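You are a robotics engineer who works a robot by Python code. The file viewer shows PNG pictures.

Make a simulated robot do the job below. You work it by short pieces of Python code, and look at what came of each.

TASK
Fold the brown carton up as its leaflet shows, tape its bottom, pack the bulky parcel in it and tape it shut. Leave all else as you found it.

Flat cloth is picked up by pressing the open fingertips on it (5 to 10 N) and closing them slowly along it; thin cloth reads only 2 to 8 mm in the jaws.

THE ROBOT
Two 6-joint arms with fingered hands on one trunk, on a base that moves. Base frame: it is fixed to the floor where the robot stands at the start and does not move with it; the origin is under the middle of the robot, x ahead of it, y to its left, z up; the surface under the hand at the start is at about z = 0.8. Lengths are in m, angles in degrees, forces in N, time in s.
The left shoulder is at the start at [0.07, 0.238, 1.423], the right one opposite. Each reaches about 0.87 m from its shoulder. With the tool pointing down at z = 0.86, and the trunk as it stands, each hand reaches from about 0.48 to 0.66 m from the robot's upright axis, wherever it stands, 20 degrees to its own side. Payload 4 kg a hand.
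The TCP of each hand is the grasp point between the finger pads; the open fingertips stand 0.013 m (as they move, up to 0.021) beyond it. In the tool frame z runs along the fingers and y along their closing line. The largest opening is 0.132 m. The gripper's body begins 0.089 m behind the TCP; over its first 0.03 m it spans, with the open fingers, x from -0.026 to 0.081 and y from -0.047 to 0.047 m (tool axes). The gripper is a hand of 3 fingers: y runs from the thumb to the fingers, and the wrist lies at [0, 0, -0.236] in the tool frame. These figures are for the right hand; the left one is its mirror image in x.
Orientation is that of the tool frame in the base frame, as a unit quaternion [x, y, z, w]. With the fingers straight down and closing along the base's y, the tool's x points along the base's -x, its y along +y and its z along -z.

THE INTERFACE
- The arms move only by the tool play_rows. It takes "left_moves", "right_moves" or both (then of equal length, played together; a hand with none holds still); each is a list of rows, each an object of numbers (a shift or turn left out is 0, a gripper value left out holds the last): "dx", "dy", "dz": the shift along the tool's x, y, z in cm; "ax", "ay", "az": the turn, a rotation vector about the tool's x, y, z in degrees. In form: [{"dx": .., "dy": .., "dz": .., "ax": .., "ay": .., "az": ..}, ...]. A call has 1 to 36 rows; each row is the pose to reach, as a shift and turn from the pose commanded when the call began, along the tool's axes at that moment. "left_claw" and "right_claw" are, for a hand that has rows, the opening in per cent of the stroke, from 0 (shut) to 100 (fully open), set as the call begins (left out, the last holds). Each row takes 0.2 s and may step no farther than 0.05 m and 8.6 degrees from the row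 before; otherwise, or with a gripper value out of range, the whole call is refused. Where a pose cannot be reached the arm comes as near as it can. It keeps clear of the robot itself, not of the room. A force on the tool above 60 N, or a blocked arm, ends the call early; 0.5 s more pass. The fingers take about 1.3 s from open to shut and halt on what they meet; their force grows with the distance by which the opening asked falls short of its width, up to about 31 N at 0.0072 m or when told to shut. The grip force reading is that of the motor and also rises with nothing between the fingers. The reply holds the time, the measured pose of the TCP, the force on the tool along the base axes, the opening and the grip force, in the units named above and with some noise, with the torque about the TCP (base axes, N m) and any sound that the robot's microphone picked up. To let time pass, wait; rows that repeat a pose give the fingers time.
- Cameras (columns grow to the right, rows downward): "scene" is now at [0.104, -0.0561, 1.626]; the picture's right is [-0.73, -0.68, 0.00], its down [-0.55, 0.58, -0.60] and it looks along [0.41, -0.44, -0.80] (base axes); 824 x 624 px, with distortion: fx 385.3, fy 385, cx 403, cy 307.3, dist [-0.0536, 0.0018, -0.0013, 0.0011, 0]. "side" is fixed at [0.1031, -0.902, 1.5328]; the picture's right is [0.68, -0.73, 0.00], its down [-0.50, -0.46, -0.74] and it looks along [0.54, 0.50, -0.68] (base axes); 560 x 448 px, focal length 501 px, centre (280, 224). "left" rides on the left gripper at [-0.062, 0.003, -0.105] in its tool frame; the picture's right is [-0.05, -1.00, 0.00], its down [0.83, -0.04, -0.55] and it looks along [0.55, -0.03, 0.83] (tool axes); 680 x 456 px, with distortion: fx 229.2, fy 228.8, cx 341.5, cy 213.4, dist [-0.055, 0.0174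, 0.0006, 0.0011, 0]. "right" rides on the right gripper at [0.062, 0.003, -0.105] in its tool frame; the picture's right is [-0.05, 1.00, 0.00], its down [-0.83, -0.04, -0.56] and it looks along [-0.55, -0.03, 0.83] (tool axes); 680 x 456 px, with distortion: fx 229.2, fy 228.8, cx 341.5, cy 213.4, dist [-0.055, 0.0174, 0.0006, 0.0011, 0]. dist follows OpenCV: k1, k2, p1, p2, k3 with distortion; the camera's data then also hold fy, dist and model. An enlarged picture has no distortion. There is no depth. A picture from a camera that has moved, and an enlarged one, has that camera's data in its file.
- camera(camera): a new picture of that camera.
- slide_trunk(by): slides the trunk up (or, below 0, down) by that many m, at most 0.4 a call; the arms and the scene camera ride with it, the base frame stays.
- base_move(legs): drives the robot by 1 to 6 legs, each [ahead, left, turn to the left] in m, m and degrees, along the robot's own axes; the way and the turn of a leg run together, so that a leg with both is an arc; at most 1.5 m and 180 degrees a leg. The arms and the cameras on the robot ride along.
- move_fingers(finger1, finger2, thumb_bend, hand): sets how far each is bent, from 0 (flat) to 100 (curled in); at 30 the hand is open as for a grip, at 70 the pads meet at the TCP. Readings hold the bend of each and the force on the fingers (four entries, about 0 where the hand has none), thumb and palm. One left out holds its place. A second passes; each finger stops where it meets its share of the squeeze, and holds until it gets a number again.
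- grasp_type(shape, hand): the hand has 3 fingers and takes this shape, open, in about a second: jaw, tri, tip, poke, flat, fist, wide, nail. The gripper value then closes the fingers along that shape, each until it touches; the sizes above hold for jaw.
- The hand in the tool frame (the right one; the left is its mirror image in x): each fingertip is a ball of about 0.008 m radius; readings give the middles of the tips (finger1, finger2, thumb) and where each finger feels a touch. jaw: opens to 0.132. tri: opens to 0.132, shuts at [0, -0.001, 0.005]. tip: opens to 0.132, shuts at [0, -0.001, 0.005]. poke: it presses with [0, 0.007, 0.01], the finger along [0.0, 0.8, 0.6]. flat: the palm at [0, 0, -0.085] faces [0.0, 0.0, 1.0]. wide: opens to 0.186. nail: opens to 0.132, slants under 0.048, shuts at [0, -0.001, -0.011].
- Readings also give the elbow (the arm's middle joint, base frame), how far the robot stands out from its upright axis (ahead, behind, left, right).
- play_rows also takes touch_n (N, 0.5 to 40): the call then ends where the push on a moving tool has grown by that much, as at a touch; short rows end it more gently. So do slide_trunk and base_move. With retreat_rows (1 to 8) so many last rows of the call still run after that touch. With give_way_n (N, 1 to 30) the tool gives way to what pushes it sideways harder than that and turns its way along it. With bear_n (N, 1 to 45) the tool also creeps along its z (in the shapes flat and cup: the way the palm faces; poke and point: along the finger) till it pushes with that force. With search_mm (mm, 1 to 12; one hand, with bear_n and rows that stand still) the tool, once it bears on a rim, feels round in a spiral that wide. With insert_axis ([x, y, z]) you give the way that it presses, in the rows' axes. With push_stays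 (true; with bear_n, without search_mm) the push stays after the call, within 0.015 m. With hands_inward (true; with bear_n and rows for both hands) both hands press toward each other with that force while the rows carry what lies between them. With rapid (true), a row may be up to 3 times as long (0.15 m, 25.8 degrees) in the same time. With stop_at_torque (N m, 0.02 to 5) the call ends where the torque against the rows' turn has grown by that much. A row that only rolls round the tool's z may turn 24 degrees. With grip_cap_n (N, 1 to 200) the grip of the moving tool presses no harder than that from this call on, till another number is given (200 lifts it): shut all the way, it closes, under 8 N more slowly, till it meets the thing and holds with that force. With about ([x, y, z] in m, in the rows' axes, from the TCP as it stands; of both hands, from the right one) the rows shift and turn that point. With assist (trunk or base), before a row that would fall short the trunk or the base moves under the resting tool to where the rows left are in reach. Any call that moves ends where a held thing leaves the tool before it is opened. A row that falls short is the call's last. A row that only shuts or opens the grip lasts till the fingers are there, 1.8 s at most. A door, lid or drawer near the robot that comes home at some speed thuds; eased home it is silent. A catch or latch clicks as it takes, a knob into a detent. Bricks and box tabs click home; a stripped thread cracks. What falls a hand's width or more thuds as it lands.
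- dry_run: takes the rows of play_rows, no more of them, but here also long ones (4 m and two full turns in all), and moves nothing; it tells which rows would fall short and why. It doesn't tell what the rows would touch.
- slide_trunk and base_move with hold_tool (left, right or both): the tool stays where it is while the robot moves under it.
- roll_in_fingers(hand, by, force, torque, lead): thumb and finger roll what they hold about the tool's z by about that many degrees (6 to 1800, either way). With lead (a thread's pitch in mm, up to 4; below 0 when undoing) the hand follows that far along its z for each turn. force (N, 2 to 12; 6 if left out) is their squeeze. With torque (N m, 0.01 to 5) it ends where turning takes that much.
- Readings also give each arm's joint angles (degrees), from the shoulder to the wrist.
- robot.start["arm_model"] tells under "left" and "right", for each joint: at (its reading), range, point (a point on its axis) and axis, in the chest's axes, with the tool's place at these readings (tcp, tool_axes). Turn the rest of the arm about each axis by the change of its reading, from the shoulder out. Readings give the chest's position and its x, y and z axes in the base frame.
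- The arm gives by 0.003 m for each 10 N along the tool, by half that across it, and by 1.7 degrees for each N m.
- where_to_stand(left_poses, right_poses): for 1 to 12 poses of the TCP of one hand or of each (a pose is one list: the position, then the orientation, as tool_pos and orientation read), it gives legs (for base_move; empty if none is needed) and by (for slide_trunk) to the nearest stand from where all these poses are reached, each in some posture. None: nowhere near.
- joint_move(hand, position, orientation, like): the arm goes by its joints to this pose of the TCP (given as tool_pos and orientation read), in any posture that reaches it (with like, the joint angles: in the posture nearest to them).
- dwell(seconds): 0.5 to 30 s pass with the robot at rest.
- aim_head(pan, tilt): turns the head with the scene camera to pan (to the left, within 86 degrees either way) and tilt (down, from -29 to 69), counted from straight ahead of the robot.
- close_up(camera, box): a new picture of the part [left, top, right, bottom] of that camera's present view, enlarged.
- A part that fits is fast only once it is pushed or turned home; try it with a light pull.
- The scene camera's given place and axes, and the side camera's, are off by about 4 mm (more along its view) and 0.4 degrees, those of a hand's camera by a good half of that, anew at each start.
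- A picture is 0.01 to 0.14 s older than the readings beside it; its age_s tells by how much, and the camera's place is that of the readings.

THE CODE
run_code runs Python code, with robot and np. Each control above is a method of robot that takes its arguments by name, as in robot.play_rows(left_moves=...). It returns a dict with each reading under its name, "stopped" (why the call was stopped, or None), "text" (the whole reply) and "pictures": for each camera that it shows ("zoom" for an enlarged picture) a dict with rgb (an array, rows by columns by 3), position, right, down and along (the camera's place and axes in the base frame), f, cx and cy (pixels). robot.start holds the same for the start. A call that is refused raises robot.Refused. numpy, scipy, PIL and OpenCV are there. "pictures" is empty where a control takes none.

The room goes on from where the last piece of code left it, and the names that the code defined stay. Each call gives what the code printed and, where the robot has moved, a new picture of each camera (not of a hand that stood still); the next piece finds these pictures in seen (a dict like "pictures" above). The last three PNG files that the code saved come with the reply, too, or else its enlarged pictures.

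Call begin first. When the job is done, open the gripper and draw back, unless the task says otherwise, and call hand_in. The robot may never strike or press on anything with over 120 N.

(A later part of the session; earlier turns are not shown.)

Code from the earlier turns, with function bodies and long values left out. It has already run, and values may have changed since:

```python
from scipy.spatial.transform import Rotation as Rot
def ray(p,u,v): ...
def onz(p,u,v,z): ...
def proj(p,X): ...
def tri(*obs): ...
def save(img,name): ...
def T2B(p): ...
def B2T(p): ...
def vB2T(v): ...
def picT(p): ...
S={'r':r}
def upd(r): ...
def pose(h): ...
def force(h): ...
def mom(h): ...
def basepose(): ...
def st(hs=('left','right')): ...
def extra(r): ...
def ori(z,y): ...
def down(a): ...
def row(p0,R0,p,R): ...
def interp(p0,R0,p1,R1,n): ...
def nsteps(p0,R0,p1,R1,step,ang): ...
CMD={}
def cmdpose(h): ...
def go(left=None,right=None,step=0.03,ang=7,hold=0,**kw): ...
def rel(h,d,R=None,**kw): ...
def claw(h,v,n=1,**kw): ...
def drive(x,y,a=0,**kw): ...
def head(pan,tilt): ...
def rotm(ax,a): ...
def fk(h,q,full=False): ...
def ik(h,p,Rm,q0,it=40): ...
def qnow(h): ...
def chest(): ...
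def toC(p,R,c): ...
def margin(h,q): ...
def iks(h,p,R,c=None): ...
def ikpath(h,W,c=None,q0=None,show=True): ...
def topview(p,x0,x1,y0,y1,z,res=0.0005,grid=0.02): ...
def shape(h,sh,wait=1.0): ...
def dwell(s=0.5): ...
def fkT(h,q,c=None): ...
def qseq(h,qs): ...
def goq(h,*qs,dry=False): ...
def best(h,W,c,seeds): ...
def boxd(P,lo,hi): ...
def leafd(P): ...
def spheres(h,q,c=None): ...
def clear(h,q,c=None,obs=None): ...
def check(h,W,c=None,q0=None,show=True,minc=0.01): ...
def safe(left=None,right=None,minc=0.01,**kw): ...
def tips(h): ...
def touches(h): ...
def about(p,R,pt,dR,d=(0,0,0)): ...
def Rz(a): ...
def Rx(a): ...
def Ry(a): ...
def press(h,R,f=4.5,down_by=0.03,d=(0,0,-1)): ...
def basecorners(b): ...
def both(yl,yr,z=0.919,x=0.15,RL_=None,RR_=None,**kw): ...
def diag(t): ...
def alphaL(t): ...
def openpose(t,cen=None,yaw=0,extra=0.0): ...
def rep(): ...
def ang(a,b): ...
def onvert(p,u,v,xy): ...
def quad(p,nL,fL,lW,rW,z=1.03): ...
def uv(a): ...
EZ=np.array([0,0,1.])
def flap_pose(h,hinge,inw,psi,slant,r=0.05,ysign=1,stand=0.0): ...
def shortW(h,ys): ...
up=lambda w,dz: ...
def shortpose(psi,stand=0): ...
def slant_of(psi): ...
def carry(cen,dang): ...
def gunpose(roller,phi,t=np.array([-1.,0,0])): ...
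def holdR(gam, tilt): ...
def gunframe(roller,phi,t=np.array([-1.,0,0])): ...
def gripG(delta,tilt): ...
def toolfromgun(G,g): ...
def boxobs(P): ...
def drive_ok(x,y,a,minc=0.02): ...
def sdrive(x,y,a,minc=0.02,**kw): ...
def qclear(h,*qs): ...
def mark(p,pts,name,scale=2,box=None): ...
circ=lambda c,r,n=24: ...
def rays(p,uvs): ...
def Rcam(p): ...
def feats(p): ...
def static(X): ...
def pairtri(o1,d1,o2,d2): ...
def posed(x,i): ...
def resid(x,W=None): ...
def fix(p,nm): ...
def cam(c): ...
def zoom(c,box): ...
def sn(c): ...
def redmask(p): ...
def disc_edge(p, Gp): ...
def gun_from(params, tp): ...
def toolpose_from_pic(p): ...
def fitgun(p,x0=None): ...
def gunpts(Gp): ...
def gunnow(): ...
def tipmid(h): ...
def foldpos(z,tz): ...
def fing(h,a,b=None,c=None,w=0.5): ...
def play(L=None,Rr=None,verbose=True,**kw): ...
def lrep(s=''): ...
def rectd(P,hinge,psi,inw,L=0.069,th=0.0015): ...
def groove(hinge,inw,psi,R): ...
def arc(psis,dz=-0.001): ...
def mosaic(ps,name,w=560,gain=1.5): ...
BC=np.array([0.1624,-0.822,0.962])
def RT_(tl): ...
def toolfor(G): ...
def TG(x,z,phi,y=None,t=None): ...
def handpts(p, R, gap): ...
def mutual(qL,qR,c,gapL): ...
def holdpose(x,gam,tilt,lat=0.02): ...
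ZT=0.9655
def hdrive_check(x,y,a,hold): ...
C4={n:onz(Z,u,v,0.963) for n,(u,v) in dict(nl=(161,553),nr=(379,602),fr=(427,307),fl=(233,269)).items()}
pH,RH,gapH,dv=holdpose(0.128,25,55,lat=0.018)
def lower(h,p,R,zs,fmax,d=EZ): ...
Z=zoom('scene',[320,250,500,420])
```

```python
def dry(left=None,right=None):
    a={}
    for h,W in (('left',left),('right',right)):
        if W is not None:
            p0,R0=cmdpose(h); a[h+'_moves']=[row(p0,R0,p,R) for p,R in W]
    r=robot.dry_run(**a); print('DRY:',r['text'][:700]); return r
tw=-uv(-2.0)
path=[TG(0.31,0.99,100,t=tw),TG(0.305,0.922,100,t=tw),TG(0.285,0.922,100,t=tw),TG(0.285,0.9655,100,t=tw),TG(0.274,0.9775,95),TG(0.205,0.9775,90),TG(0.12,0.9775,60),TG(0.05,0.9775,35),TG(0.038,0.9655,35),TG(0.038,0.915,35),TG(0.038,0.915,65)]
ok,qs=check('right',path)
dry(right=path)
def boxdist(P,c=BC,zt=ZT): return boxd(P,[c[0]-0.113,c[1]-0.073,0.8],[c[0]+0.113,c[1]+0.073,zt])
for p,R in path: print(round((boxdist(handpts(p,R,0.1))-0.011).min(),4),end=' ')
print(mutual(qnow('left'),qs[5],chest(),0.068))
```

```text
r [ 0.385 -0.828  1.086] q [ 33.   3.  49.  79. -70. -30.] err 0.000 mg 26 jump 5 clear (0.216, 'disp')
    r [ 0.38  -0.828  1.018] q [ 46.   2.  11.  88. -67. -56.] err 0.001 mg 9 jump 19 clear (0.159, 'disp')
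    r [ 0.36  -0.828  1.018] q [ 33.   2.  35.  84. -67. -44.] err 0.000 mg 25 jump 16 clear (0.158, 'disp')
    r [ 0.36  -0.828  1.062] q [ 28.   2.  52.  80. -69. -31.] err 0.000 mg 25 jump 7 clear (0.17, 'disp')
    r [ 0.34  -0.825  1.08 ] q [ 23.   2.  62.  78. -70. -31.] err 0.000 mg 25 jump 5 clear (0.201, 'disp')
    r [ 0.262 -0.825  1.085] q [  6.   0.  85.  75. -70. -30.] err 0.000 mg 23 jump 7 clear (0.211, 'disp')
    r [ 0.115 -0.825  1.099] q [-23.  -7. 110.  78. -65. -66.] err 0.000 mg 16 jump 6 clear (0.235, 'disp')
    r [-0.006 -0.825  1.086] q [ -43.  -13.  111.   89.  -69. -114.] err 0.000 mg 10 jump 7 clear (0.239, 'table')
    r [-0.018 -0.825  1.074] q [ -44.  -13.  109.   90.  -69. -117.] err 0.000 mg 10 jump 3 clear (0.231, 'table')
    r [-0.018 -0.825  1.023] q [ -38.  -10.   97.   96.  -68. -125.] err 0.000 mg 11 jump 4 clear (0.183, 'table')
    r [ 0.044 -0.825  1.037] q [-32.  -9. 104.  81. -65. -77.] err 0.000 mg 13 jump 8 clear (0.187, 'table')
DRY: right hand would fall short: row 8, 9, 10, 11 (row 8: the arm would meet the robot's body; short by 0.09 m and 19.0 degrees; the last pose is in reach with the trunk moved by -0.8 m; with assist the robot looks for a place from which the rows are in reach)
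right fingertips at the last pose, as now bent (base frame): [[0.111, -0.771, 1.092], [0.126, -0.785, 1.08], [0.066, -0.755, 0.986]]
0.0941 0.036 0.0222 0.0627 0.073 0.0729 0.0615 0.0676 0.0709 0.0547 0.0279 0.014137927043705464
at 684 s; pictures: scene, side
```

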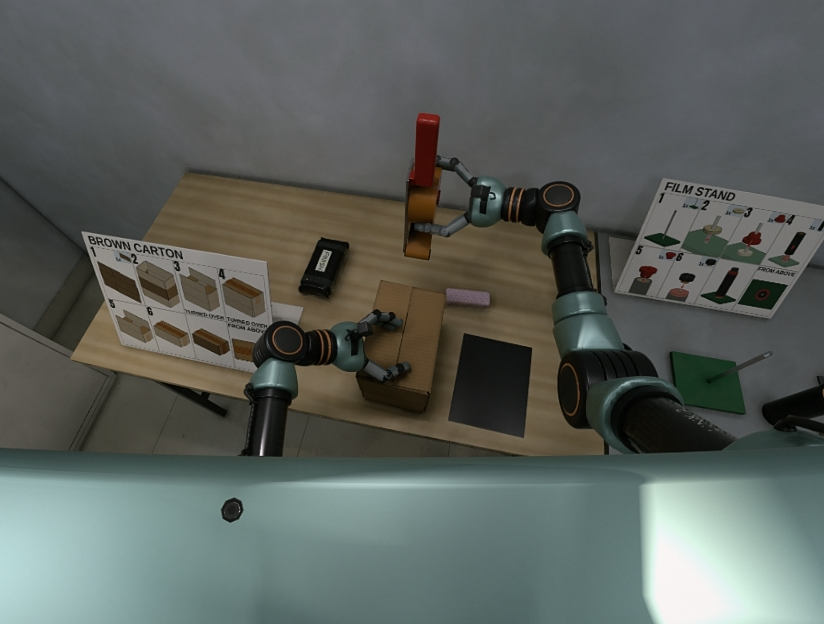

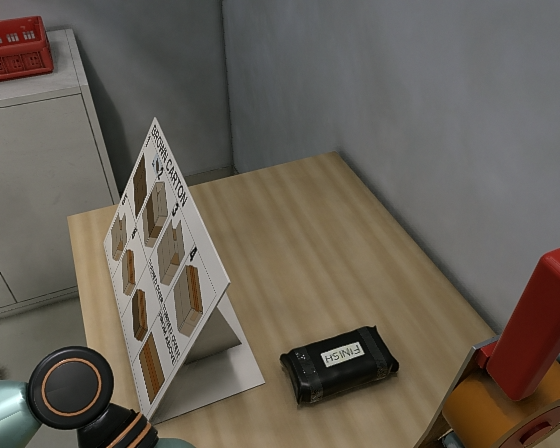

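```python
def mf(h): return vB2T(S['r'][h+'_mean force']) if h+'_mean force' in S['r'] else force(h)
def gs(tag=''):
    G=gunnow(); a=G[1].apply([1,0,0]); phi=np.degrees(np.arctan2(a[2],-a[0]))
    snd=[l for l in S['r']['text'].split('\n') if 'sound' in l.lower() or 'hear' in l.lower()]
    print(tag,'roller',G[0].round(4),'phi %.1f'%phi,'FR',(mf('right')-GW).round(1),'MR',mom('right').round(2),'FL',mf('left').round(1),'ffL',S['r']['left_finger forces'],S['r']['stopped'] or '',snd or '')
GW=np.array([0,0,-4.1])
W=[TG(0.302,0.99,93,t=tw),TG(0.298,0.9185,93,t=tw)]
dry(right=W); safe(right=W,step=0.015,hold=3,verbose=False); gs()
go(right=TG(0.280,0.9185,93,t=tw),step=0.002,touch_n=2,verbose=False); gs()
dwell(0.6); gs()
Z=zoom('scene',[320,200,500,370]); save(np.clip(Z['rgb']*1.5,0,255).astype('u1'),'a.png')
```

```text
DRY: every row is in reach
right fingertips at the last pose, as now bent (base frame): [[0.419, -0.915, 1.063], [0.427, -0.926, 1.043], [0.335, -0.877, 0.992]]
    r [ 0.364 -0.827  1.095] q [ 25.   3.  61.  79. -68. -32.] err 0.000 mg 26 jump 1 clear (0.22, 'disp')
    r [ 0.36  -0.827  1.023] q [ 30.   2.  39.  85. -66. -49.] err 0.000 mg 25 jump 7 clear (0.159, 'disp')
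 roller [ 0.2995 -0.8231  0.9195] phi 92.8 FR [-0.2  0.3 -0.2] MR [-0.04 -0.05  0.01] FL [ 0.1  1.2 11.8] ffL [0.0, 2.3, 0.0, 0.0, 9.2, 0.0]  
  STOP: stopped in row 8 (right hand): the force on the tool changed by as much as was asked; the commanded pose now lies on the row's line, as far along as the tool got
 roller [ 0.2881 -0.8236  0.9184] phi 92.6 FR [ 0.8 -0.4 -0.2] MR [-0.06 -0.09  0.  ] FL [0.2 1.2 5. ] ffL [0.1, 2.0, 0.0, 0.0, 2.6, 0.1] stopped in row 8 (right hand): the force on the tool changed by as much as was asked; the commanded pose now lies on the row's line, as far along as the tool got 
 roller [ 0.2886 -0.8228  0.9184] phi 92.6 FR [ 0.4  0.1 -0.3] MR [-0.04 -0.08  0.01] FL [0.2 0.5 5.2] ffL [0.0, 2.0, 0.0, 0.0, 3.4, 0.1]
at 689 s; pictures: scene, right, side, a.png
```

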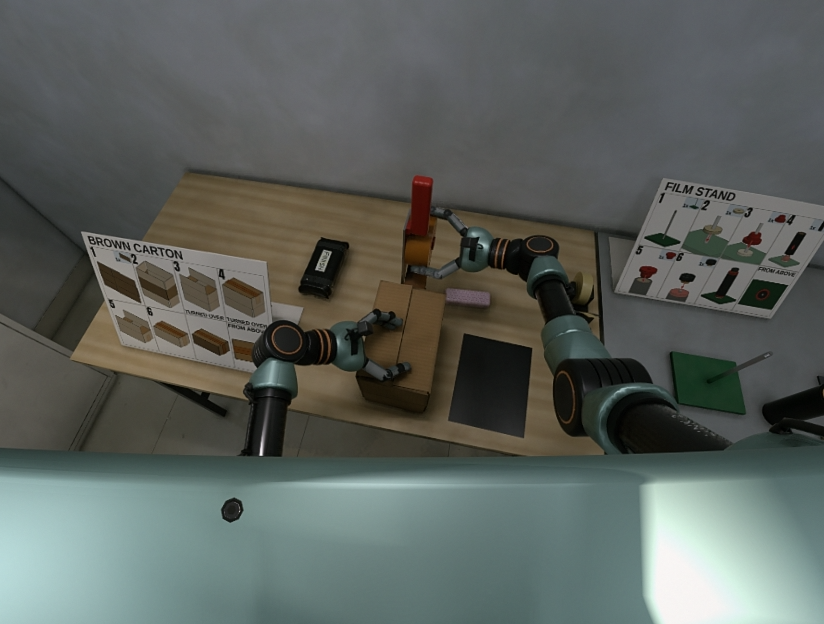

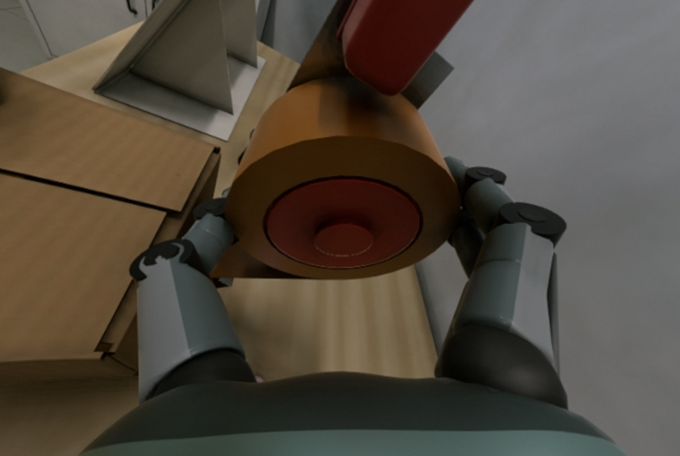

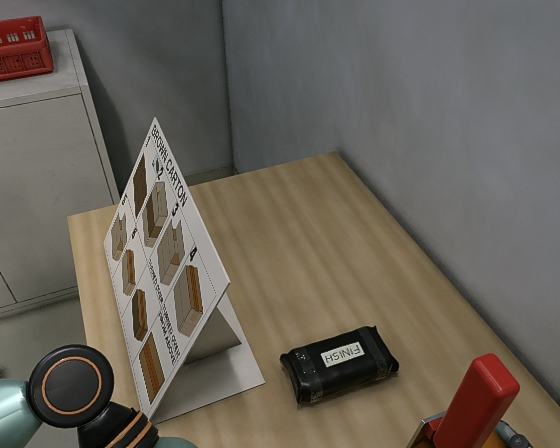

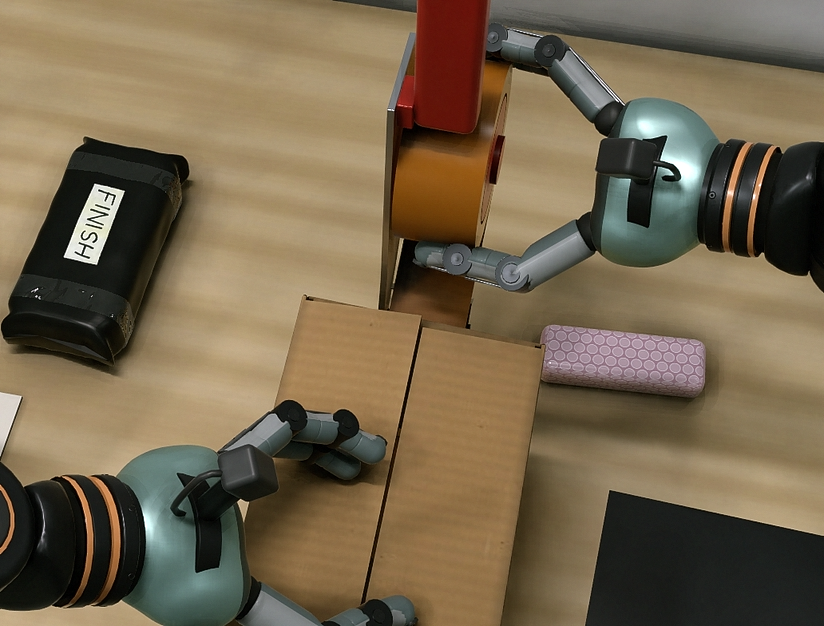

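```python
CMD.clear()
ax=np.cross(dv,EZ); ax/=np.linalg.norm(ax)
RH2=Rot.from_rotvec(-ax*np.radians(1.0))*RH
p,R=pose('left'); print(p,tips('left').round(4))
pH2=np.array([p[0],p[1]-0.001,pH[2]])
lower('left',pH2,RH2,[-0.003,-0.0045,-0.006,-0.007],11.5)
print(tips('left').round(4))
for x in (0.2865,0.285,0.2835,0.282):
    go(right=TG(x,0.9185,93,t=tw),step=0.002,hold=3,verbose=False); gs(x)
    if (mf('right')-GW)[0]>3: break
```

```text
[ 0.1291 -0.82    0.9826] [[ 0.1704 -0.8124  0.9938]
 [ 0.1682 -0.7984  0.9749]
 [ 0.0907 -0.8425  0.9747]]
-0.003 [ 0.1286 -0.8201  0.9798] [0.3 0.9 9.4] [0.0, 5.4, 0.0, 0.0, 4.4, 0.0]
-0.0045 [ 0.1283 -0.8204  0.9796] [ 0.6  0.8 11.1] [0.1, 5.7, 0.0, 0.1, 5.6, 0.0]
-0.006 [ 0.1282 -0.8204  0.9795] [-0.1  1.  15.4] [0.0, 7.4, 0.0, 0.0, 8.1, 0.1]
[[ 0.1691 -0.8136  0.9904]
 [ 0.1642 -0.8001  0.9712]
 [ 0.0949 -0.8383  0.9739]]
0.2865 roller [ 0.2869 -0.8231  0.9172] phi 92.7 FR [ 3.3  0.1 -0.3] MR [-0.01 -0.34 -0.08] FL [-0.1  0.8 15.6] ffL [0.0, 7.4, 0.1, 0.1, 8.1, 0.0]
at 693 s; pictures: scene, left, side
```

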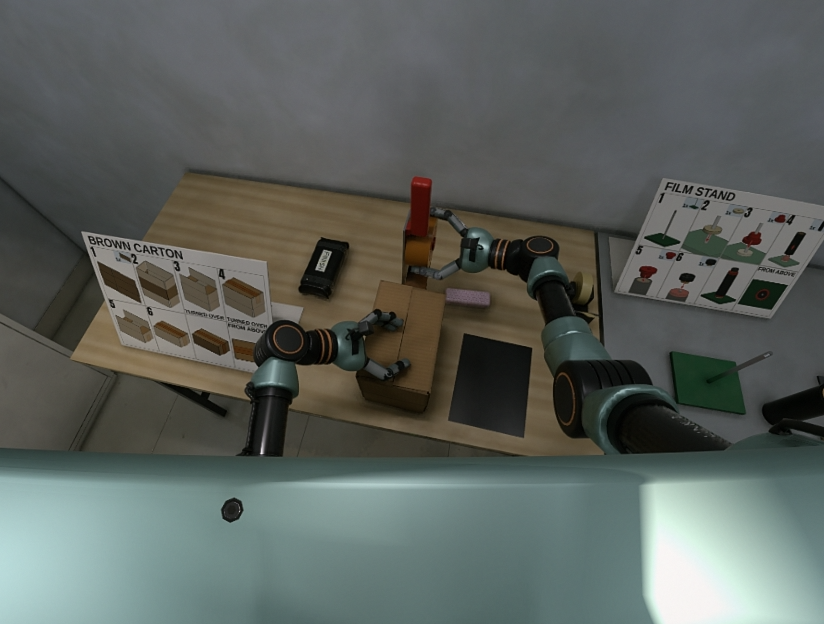

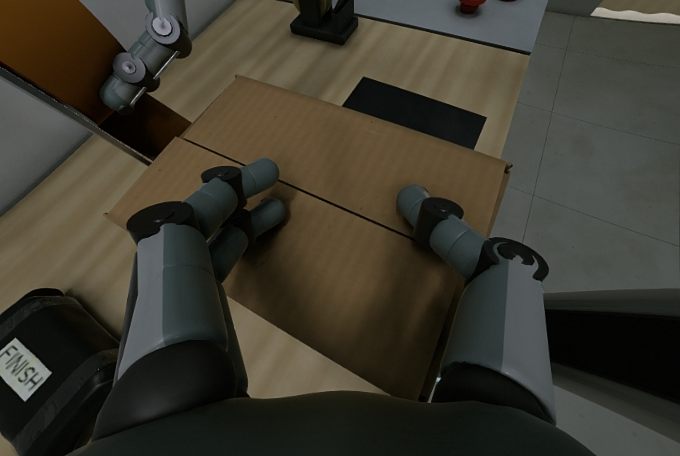

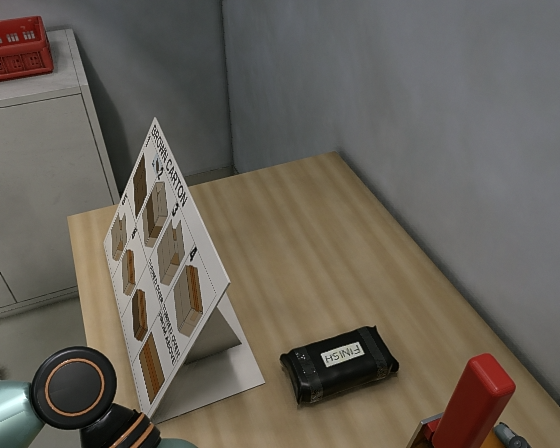

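```python
go(right=TG(0.285,0.9185,93,t=tw),step=0.002,hold=4,verbose=False); gs('press')
print(S['r']['text'][-600:])
for z in (0.923,0.928,0.934):
    go(right=TG(0.285,z,93,t=tw),step=0.002,hold=3,verbose=False); gs(z)
ZR=zoom('right',[120,130,330,370]); save(np.clip(ZR['rgb']*2.0,0,255).astype('u1'),'a.png')
```

```text
press roller [ 0.2878 -0.8236  0.9178] phi 92.4 FR [ 3.8 -0.3 -0.3] MR [-0.04 -0.41 -0.05] FL [-0.   1.1 15.9] ffL [0.0, 7.6, 0.1, 0.0, 8.2, 0.0]  ['heard: rip']
058], [-0.0002, -0.0572, 0.0036]]
right_touch: [[0.0097, 0.0526, 0.0062], [-0.0108, 0.0533, 0.0047], [-0.0019, -0.0519, 0.005]]
right_joint angles: [25.6, 1.9, 0.0, 47.8, 83.0, -65.6, -46.0]
right_elbow: [-0.0562, -1.0074, 1.2031]
right joints allow a turn about the tool's z of: [210.0, -120.0]
trunk travel left (down, up): [-0.925, 0.015]
robot x, y, heading: [-0.231, -0.713, -13.3]
stands out: [0.687, 0.267, 0.301, 0.311]
chest position: [-0.2259, -0.7121, 1.4789]
chest axes: [[0.9732, -0.2298, -0.0019], [0.2298, 0.9732, 0.0002], [0.0018, -0.0007, 1.0]]
head pan, tilt: [0.1, 62.0]
heard: rip
0.923 roller [ 0.2865 -0.824   0.9219] phi 92.4 FR [ 3.5 -0.3 -0.4] MR [-0.09 -0.4  -0.04] FL [-0.   1.1 15.6] ffL [0.1, 7.5, 0.0, 0.0, 8.2, 0.1]  
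0.928 roller [ 0.2875 -0.8243  0.9275] phi 92.4 FR [3.5 0.1 0. ] MR [-0.04 -0.36 -0.06] FL [-0.1  0.8 15.5] ffL [0.1, 7.4, 0.1, 0.0, 8.2, 0.0]  
0.934 roller [ 0.2875 -0.824   0.9322] phi 92.4 FR [ 3.4 -0.2 -0.4] MR [-0.04 -0.44 -0.02] FL [-0.2  1.2 15.7] ffL [0.1, 7.4, 0.1, 0.1, 8.2, 0.0]
at 698 s; pictures: scene, right, side, a.png
```

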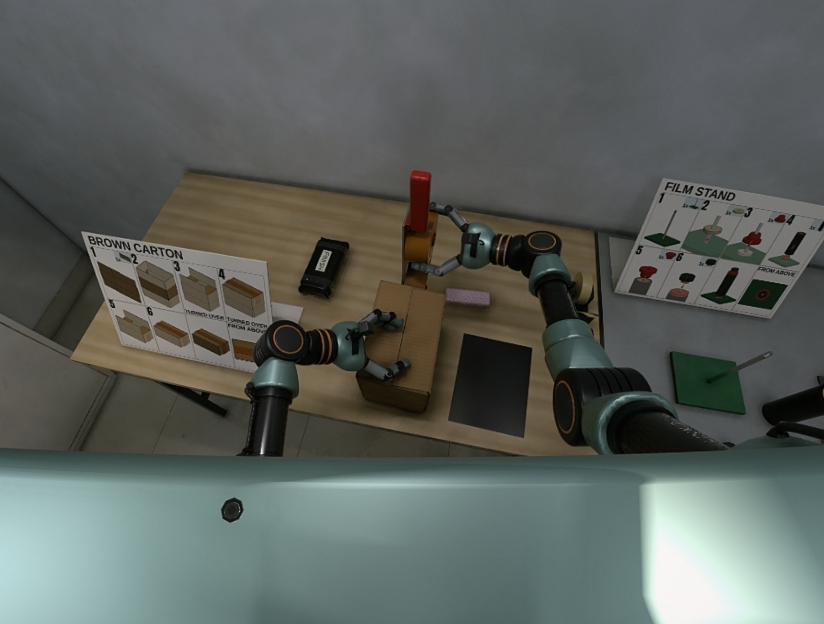

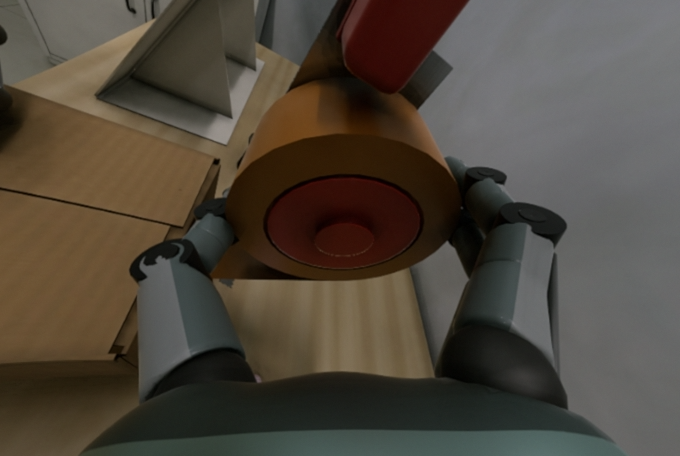

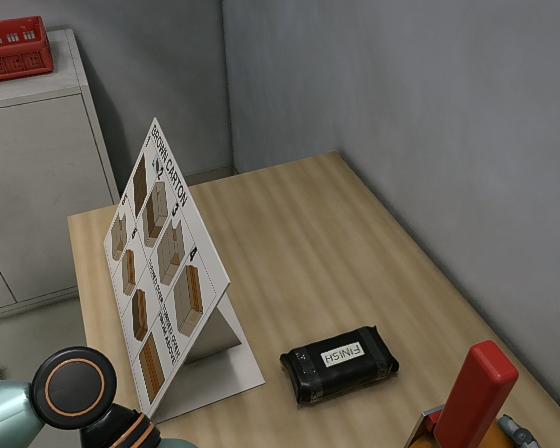

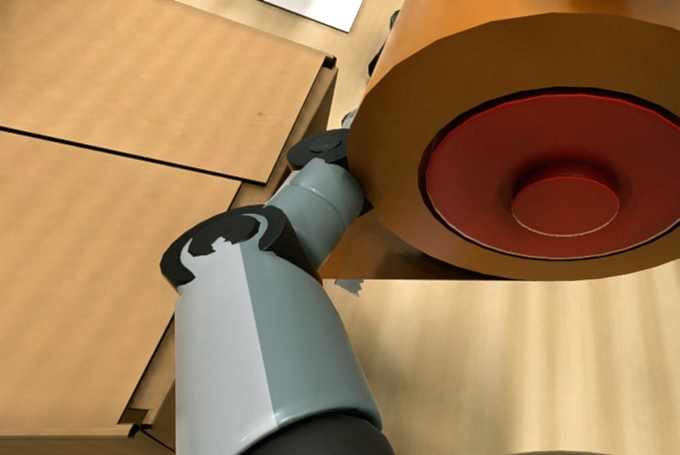

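```python
for z in (0.945,0.955,0.961):
    go(right=TG(0.285,z,93,t=tw),step=0.002,hold=2,verbose=False); gs(z)
for th in (22,45,68,90):
    a=np.radians(th); t_=-uv(-2*(1-th/90))
    go(right=TG(0.2735+0.0115*np.cos(a)-0.001*np.sin(2*a),0.9625+0.0135*np.sin(a)-0.0005*np.sin(2*a),93-3*th/90,t=t_),step=0.002,hold=2,verbose=False); gs('arc%d'%th)
for x in (0.265,):
    go(right=TG(x,0.976,90),step=0.002,hold=3,verbose=False); gs(x)
ZR=zoom('right',[100,120,380,400]); save(np.clip(ZR['rgb']*2.0,0,255).astype('u1'),'a.png')
Z=zoom('scene',[340,190,480,330]); save(np.clip(Z['rgb']*1.5,0,255).astype('u1'),'b.png')
```

```text
0.945 roller [ 0.2874 -0.8237  0.9437] phi 92.4 FR [ 3.7 -0.3 -0.1] MR [-0.07 -0.4  -0.01] FL [-0.1  1.1 15.1] ffL [0.0, 7.5, 0.0, 0.0, 8.1, 0.1]  
0.955 roller [ 0.2862 -0.8239  0.953 ] phi 92.3 FR [ 4.   0.1 -0.1] MR [-0.02 -0.5  -0.02] FL [-0.4  0.8 15.9] ffL [0.0, 7.6, 0.0, 0.1, 8.1, 0.0]  ['heard: rip']
0.961 roller [ 0.2864 -0.824   0.9603] phi 92.5 FR [ 3.5 -0.3  0.8] MR [-0.04 -0.37 -0.07] FL [ 0.4  1.  15.6] ffL [0.1, 7.7, 0.1, 0.0, 8.2, 0.0]  
arc22 roller [ 0.2839 -0.8227  0.9655] phi 92.4 FR [0.8 0.  1. ] MR [-0.05 -0.02  0.03] FL [ 0.4  1.1 15.2] ffL [0.0, 7.3, 0.1, 0.1, 7.9, 0.0]  ['heard: rip']
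arc45 roller [ 0.2802 -0.8241  0.9704] phi 91.7 FR [1.2 0.1 1.5] MR [ 0.   -0.08 -0.02] FL [ 0.1  0.8 15.3] ffL [0.1, 6.9, 0.0, 0.0, 8.2, 0.1]  
arc68 roller [ 0.2773 -0.8227  0.9741] phi 91.0 FR [ 0.6 -0.1  1.9] MR [0.   0.01 0.  ] FL [ 0.9  0.6 14.8] ffL [0.0, 7.0, 0.1, 0.0, 8.0, 0.0]  
arc90 roller [ 0.2727 -0.8235  0.9751] phi 90.2 FR [-0.2 -0.1  1.6] MR [0.01 0.08 0.03] FL [ 0.8  0.5 14.5] ffL [0.1, 7.0, 0.1, 0.0, 7.9, 0.0]  
0.265 roller [ 0.2644 -0.8226  0.9751] phi 90.2 FR [ 0.2 -0.2 -0. ] MR [-0.01  0.    0.01] FL [ 0.4  0.5 15.2] ffL [0.1, 6.9, 0.0, 0.0, 8.2, 0.1]
at 710 s; pictures: scene, right, side, a.png, b.png
```

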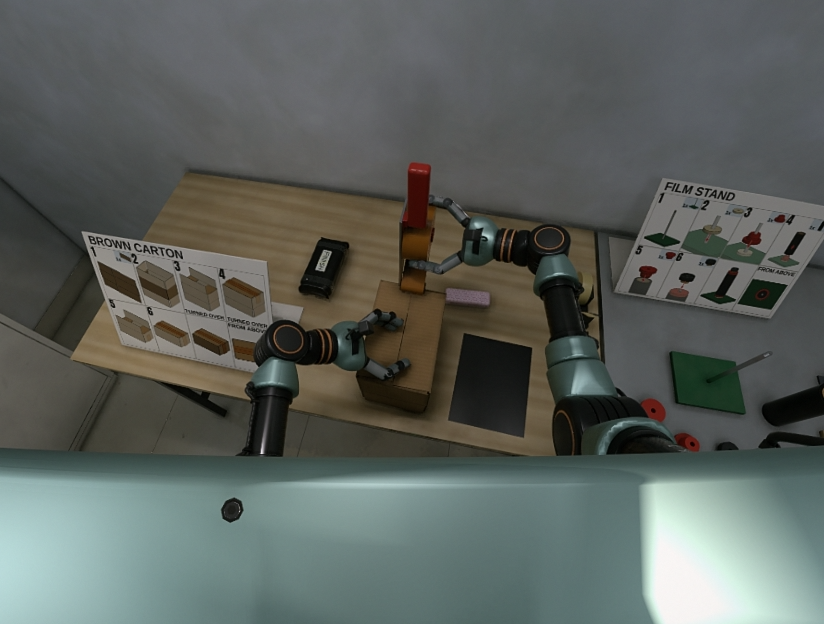

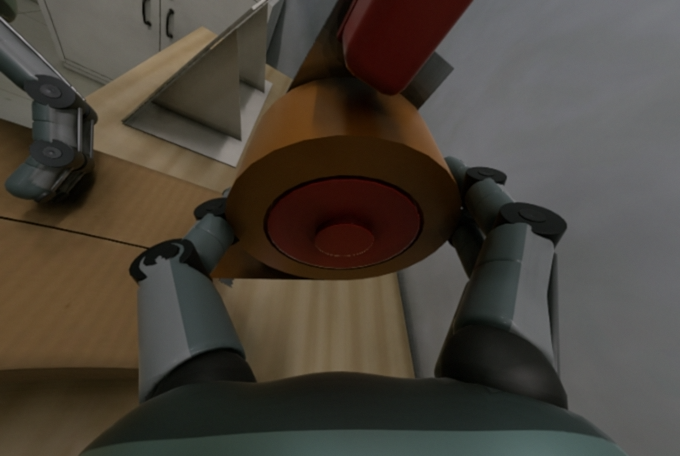

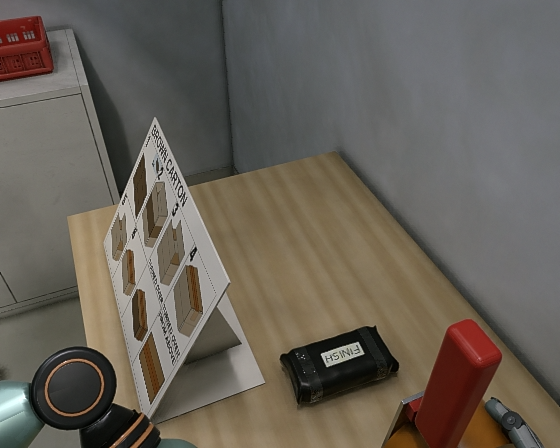

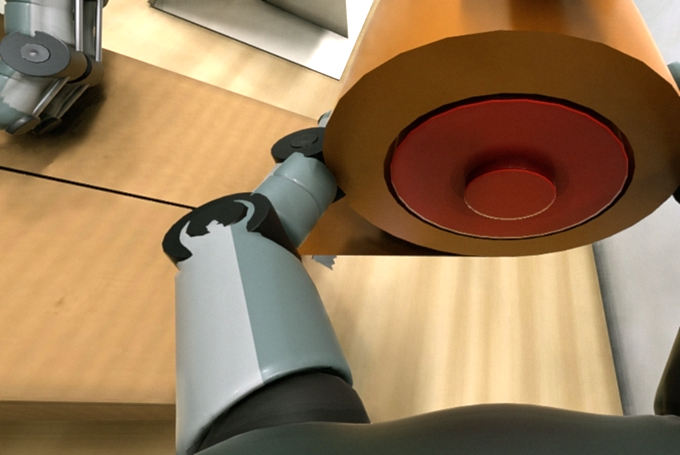

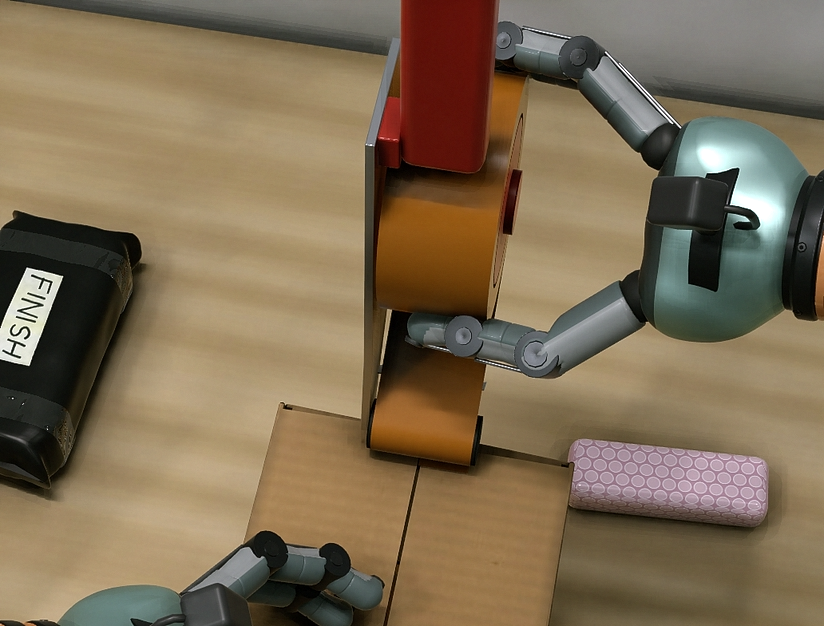

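```python
for z in (0.9745,0.9735,0.9725,0.9715,0.9705,0.9695):
    go(right=TG(0.265,z,90),step=0.002,hold=3,verbose=False); gs(z)
    if (mf('right')-GW)[2]>4.5: break
ZC=z
for x in (0.255,0.24,0.225,0.212):
    go(right=TG(x,ZC,90),step=0.003,hold=3,verbose=False); gs(x)
ZL=zoom('left',[60,30,300,260]); save(np.clip(ZL['rgb']*2.0,0,255).astype('u1'),'a.png')
Z=zoom('scene',[340,200,480,340]); save(np.clip(Z['rgb']*1.5,0,255).astype('u1'),'b.png')
```

```text
0.9745 roller [ 0.2647 -0.8227  0.9732] phi 90.3 FR [0.4 0.1 2.3] MR [-0.   0.1  0. ] FL [ 0.5  0.8 14.8] ffL [0.0, 6.7, 0.0, 0.0, 8.1, 0.1]  
0.9735 roller [ 0.2655 -0.8225  0.9757] phi 90.0 FR [ 0.2 -0.4  2.8] MR [-0.01  0.19 -0.01] FL [ 0.5  0.7 14.4] ffL [0.0, 6.8, 0.0, 0.1, 8.1, 0.1]  
0.9725 roller [ 0.2638 -0.8206  0.9739] phi 90.4 FR [-0.1 -0.7  7.9] MR [-0.01  0.42 -0.01] FL [ 0.9  0.4 14.2] ffL [0.0, 6.3, 0.0, 0.0, 8.0, 0.1]  
0.255 roller [ 0.2555 -0.8212  0.973 ] phi 90.1 FR [ 1.  -0.4  8.1] MR [0.   0.34 0.01] FL [ 1.   0.6 14.4] ffL [0.0, 6.3, 0.1, 0.1, 8.0, 0.0]  ['heard: rip']
0.24 roller [ 0.2408 -0.8217  0.9746] phi 90.0 FR [0.7 0.2 7.4] MR [-0.02  0.31 -0.03] FL [ 0.2  0.5 14.6] ffL [0.0, 6.7, 0.0, 0.1, 7.8, 0.0]  
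0.225 roller [ 0.2249 -0.8212  0.9733] phi 90.2 FR [1.4 0.1 8.6] MR [-0.03  0.36  0.02] FL [ 0.5  0.3 14.2] ffL [0.0, 6.4, 0.0, 0.0, 7.9, 0.0]  ['heard: rip']
0.212 roller [ 0.213  -0.8206  0.9733] phi 90.2 FR [0.9 0.1 8.6] MR [-0.02  0.36  0.  ] FL [ 0.4  0.5 14.5] ffL [0.0, 6.3, 0.0, 0.0, 7.9, 0.0]  ['heard: rip']
at 720 s; pictures: scene, right, side, a.png, b.png
```

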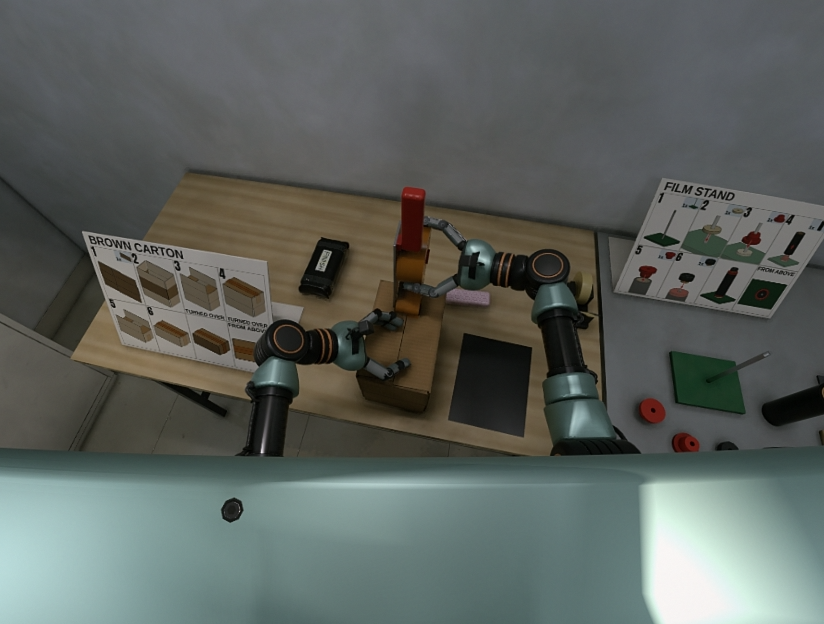

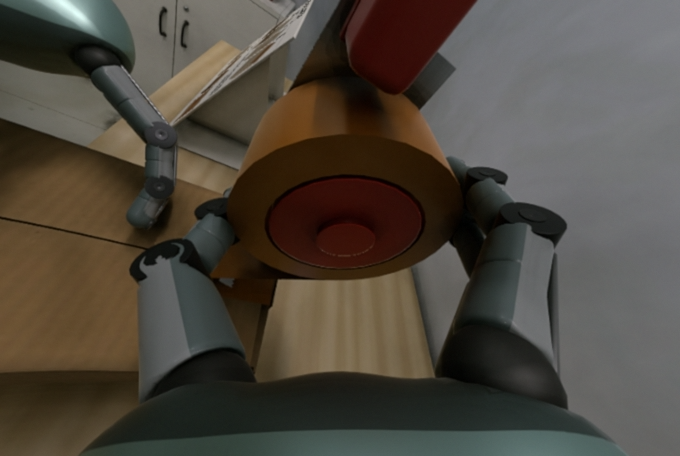

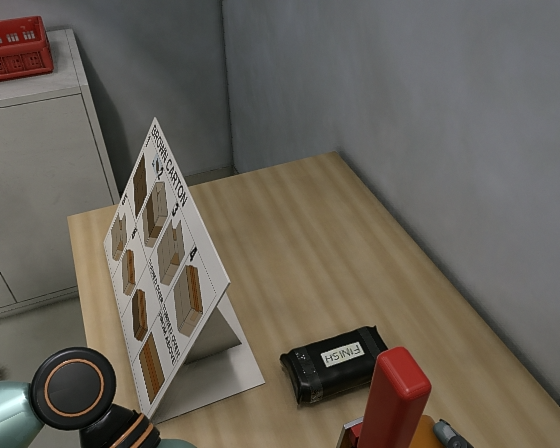

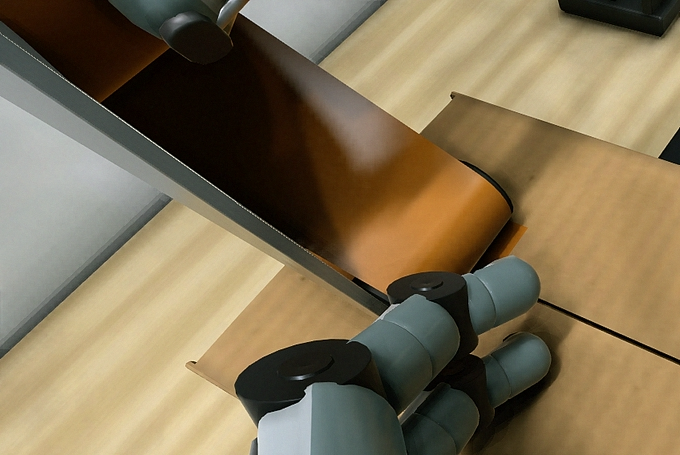

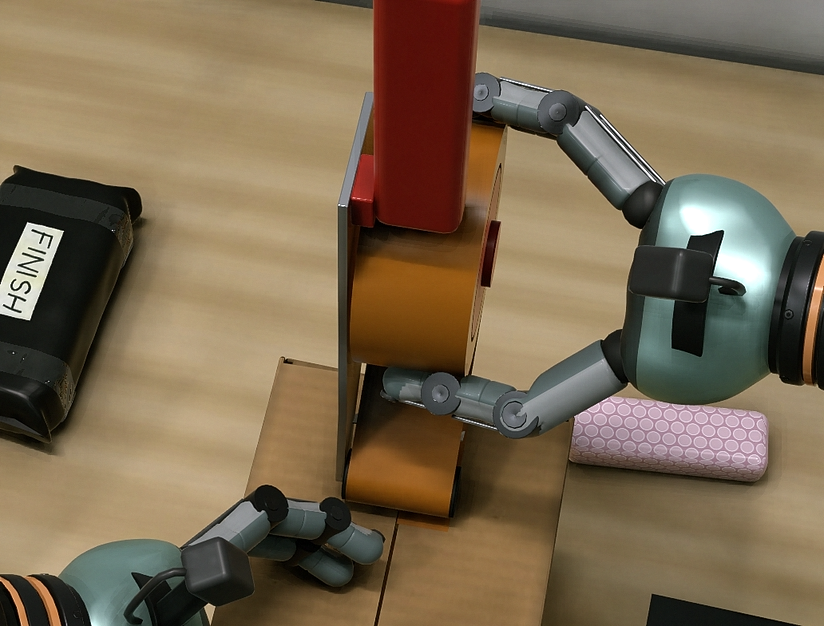

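```python
qr=qnow('right'); ql=qnow('left')
def selfm(q): # rough margin of the elbow to the torso
    lim=np.interp(q[0],[-60,0,15,35],[-6,-8,-12,-23]); return q[1]-lim
ph2=[TG(0.212,0.9725,90),TG(0.14,0.9725,60),TG(0.05,0.9725,25),TG(0.038,0.96,20),TG(0.038,0.915,20),TG(0.038,0.915,45),TG(0.038,0.915,65)]
pE=np.array([0.13,-0.768,0.977]); 
res=[]
for x in (-0.50,-0.45,-0.40,-0.35):
  for y in (-0.92,-0.86,-0.80,-0.74):
    for a in (0,11,20):
      for cz in (1.479,):
        c=[x,y,cz,a]; b2=best('right',ph2,c,[qr])
        if not b2: continue
        for tilt in (30,45,55):
            bl=best('left',[(pE,holdR(0,tilt))],c,[ql])
            if not bl: continue
            res.append((c,tilt,b2[0],min(selfm(q) for q in b2[1]),bl[0],selfm(bl[1][0]),clear('left',bl[1][0],c)[0],min(mutual(bl[1][0],q,c,0.07) for q in b2[1])))
[print('  ',r[:2],np.round(r[2:],3)) for r in sorted(res,key=lambda r:min(r[2],r[3],r[4],r[5]),reverse=True)[:14]];
```

```text
([-0.4, -0.8, 1.479, 11], 55) [32.236 16.529 11.72  11.72   0.047  0.013]
   ([-0.35, -0.8, 1.479, 0], 55) [24.444  9.363 21.356  9.821  0.047  0.013]
   ([-0.35, -0.86, 1.479, 20], 55) [24.263 10.78   9.738  8.6    0.047  0.013]
   ([-0.4, -0.86, 1.479, 11], 45) [23.868  8.212 14.291 13.444  0.074  0.013]
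   ([-0.4, -0.86, 1.479, 11], 55) [23.868  8.212 17.384 17.384  0.047  0.013]
   ([-0.4, -0.8, 1.479, 11], 45) [32.236 16.529  8.275  7.149  0.074  0.013]
   ([-0.35, -0.86, 1.479, 11], 55) [22.387  6.331 17.513 11.037  0.047  0.013]
   ([-0.4, -0.74, 1.479, 11], 55) [30.394 24.544  6.313  6.313  0.047  0.013]
   ([-0.35, -0.86, 1.479, 11], 45) [22.387  6.331 13.942  6.195  0.074  0.013]
   ([-0.35, -0.8, 1.479, 0], 45) [24.444  9.363 17.576  5.83   0.075  0.013]
   ([-0.4, -0.86, 1.479, 11], 30) [23.868  8.212  8.27   5.818  0.12   0.013]
   ([-0.4, -0.92, 1.479, 20], 30) [20.47   4.562  6.814  6.814  0.12   0.013]
   ([-0.35, -0.8, 1.479, 11], 55) [29.278 15.426 10.913  3.705  0.047  0.013]
   ([-0.35, -0.74, 1.479, 0], 55) [30.319 17.793 13.863  2.462  0.047  0.013]
at 720 s; pictures: none, as the robot has not moved
```

```python
p,R=pose('left')
for k in range(4):
    r=go(left=[(p+np.array([0,0.001,0.012]),R),(p+np.array([-0.005,0.03,0.035]),R)] if k==0 else (p+np.array([-0.005,0.03,0.035]),R),step=0.004,hold=2,verbose=False)
    if not r['stopped']: break
gs('lifted')
W=[(np.array([0.13,-0.715,1.05]),holdR(20,45))]
dry(left=W); safe(left=W,hold=2,verbose=False); gs()
Z=zoom('scene',[320,250,500,420]); save(np.clip(Z['rgb']*1.5,0,255).astype('u1'),'a.png')
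```

```text
lifted roller [ 0.2129 -0.8203  0.9734] phi 90.4 FR [ 0.9 -0.1  9.5] MR [-0.01  0.43  0.01] FL [-0.2 -0.   0. ] ffL [0.1, 0.1, 0.1, 0.1, 0.0, 0.0]  
DRY: every row is in reach
left fingertips at the last pose, as now bent (base frame): [[0.253, -0.721, 1.057], [0.255, -0.704, 1.04], [0.169, -0.705, 1.049]]
    l [ 0.13  -0.715  1.05 ] q [ -2.   8. 108.  52. -93.  19.] err 0.000 mg 21 jump 4 clear (0.118, 'leaflet')
 roller [ 0.211  -0.8203  0.9736] phi 90.3 FR [ 0.5 -0.2  9.6] MR [ 0.01  0.48 -0.01] FL [0.1 0.2 0. ] ffL [0.1, 0.0, 0.1, 0.1, 0.0, 0.1]
at 726 s; pictures: scene, left, side, a.png
```

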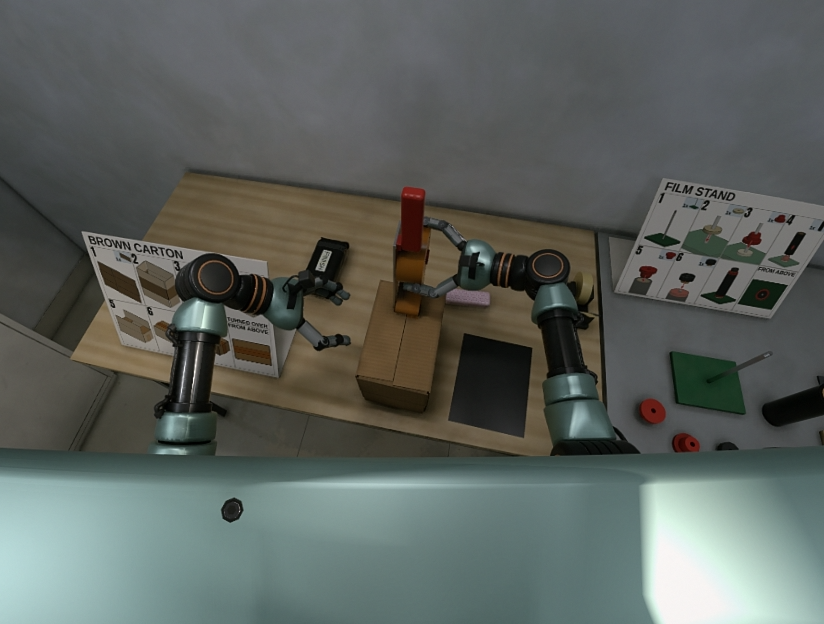

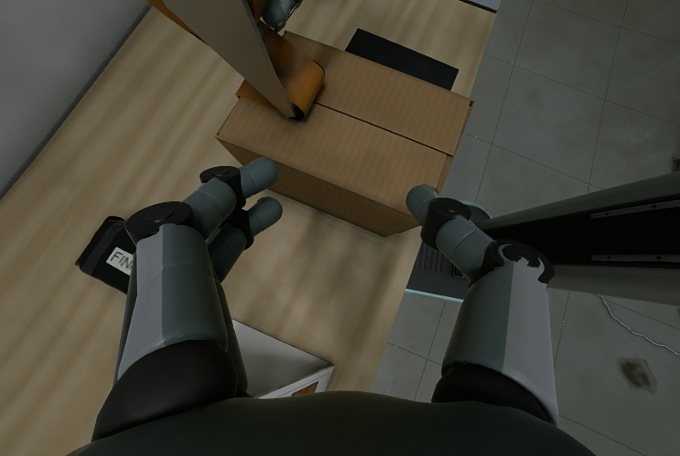

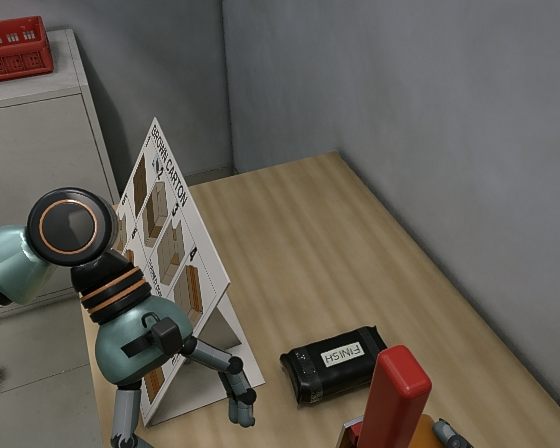

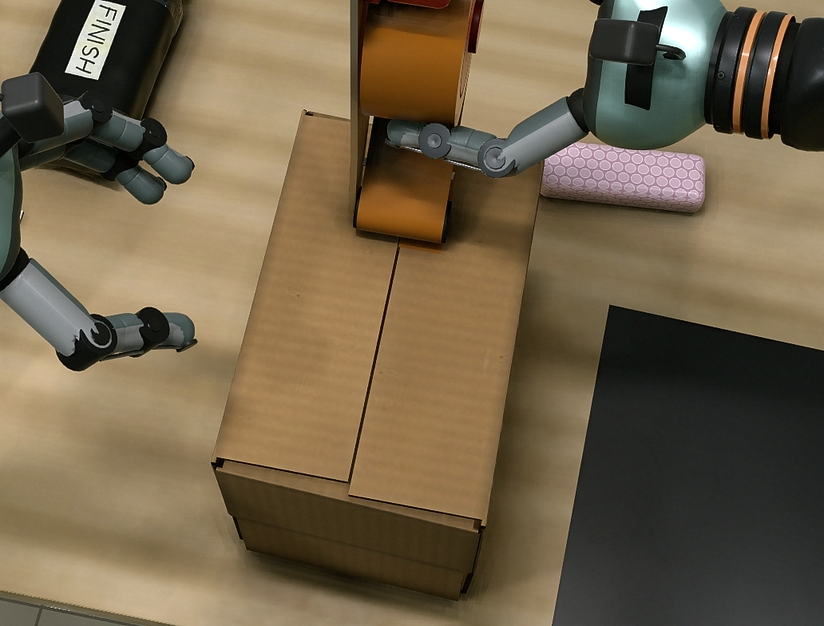

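```python
YS=-0.8228
for x,ph in ((0.195,90),(0.18,87),(0.165,84)):
    go(right=TG(x,0.973,ph),step=0.003,hold=2,verbose=False); gs(x)
assert hdrive_check(-0.40,-0.84,11,['left','right'])
drive(-0.40,-0.84,11,hold_tool='both'); dwell(0.6); gs('moved')
Z=zoom('scene',[370,210,550,380]); save(np.clip(Z['rgb']*1.5,0,255).astype('u1'),'a.png')
```

```text
0.195 roller [ 0.1961 -0.822   0.9735] phi 90.1 FR [0.5 0.1 8.5] MR [ 0.01  0.4  -0.02] FL [ 0.1 -0.2 -0.2] ffL [0.1, 0.0, 0.0, 0.1, 0.1, 0.0]  ['heard: rip']
0.18 roller [ 0.1798 -0.8226  0.9744] phi 87.4 FR [1.3 0.3 8.6] MR [ 0.    0.33 -0.01] FL [0.4 0.3 0.4] ffL [0.0, 0.0, 0.0, 0.0, 0.0, 0.0]  ['heard: rip']
0.165 roller [ 0.1649 -0.822   0.9739] phi 84.0 FR [ 1.  -0.   8.8] MR [ 0.01  0.25 -0.01] FL [-0.3 -0.  -0. ] ffL [0.0, 0.0, 0.0, 0.0, 0.1, 0.1]  ['heard: rip']
{'left': [0.117, 15.568, 0.0], 'right': [0.25, 21.348, 0.0]} {'left': [20.0, -7.0, 81.0, 37.0, -90.0, 15.0], 'right': [19.0, 9.0, 66.0, 87.0, -71.0, -43.0]}
 L p[ 0.1312 -0.7133  1.0515] z[ 0.24 -0.66 -0.71] y[ 0.94  0.35 -0.  ] F[-0.1 -0.   0.3] M[ 0.01 -0.   -0.05] gap 0.068 g 0.0 ff [0.0, 0.0, 0.1, 0.1, 0.0, 0.0] q[18.4, -8.1, 0.0, 82.8, 36.3, -90.9, 15.2]
 R p[ 0.2113 -0.8227  1.0865] z[ 0.19  0.96 -0.21] y[ 0.76 -0.    0.65] F[-0.5 -0.7  3.2] M[-0.01  0.31  0.02] gap 0.0976 g 30.8 ff [13.0, 18.2, 0.1, 0.1, 29.1, 0.1] q[18.4, 9.9, 0.0, 67.4, 87.8, -71.1, -41.9]
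  t 734.8 base [-0.397 -0.838 11.1  ] chest z 1.4772 stopped: None ['right_touch: [[0.0101, 0.0535, 0.0062], [-0.0113, 0.0521, 0.0047], [-0.0011, -0.0513, 0.005]]']
moved roller [ 0.1654 -0.8202  0.9743] phi 84.7 FR [-0.1  0.2  5.9] MR [ 0.03  0.19 -0.02] FL [-0.1 -0.1  0. ] ffL [0.0, 0.1, 0.0, 0.0, 0.0, 0.0]
at 735 s; pictures: scene, right, side, a.png
```

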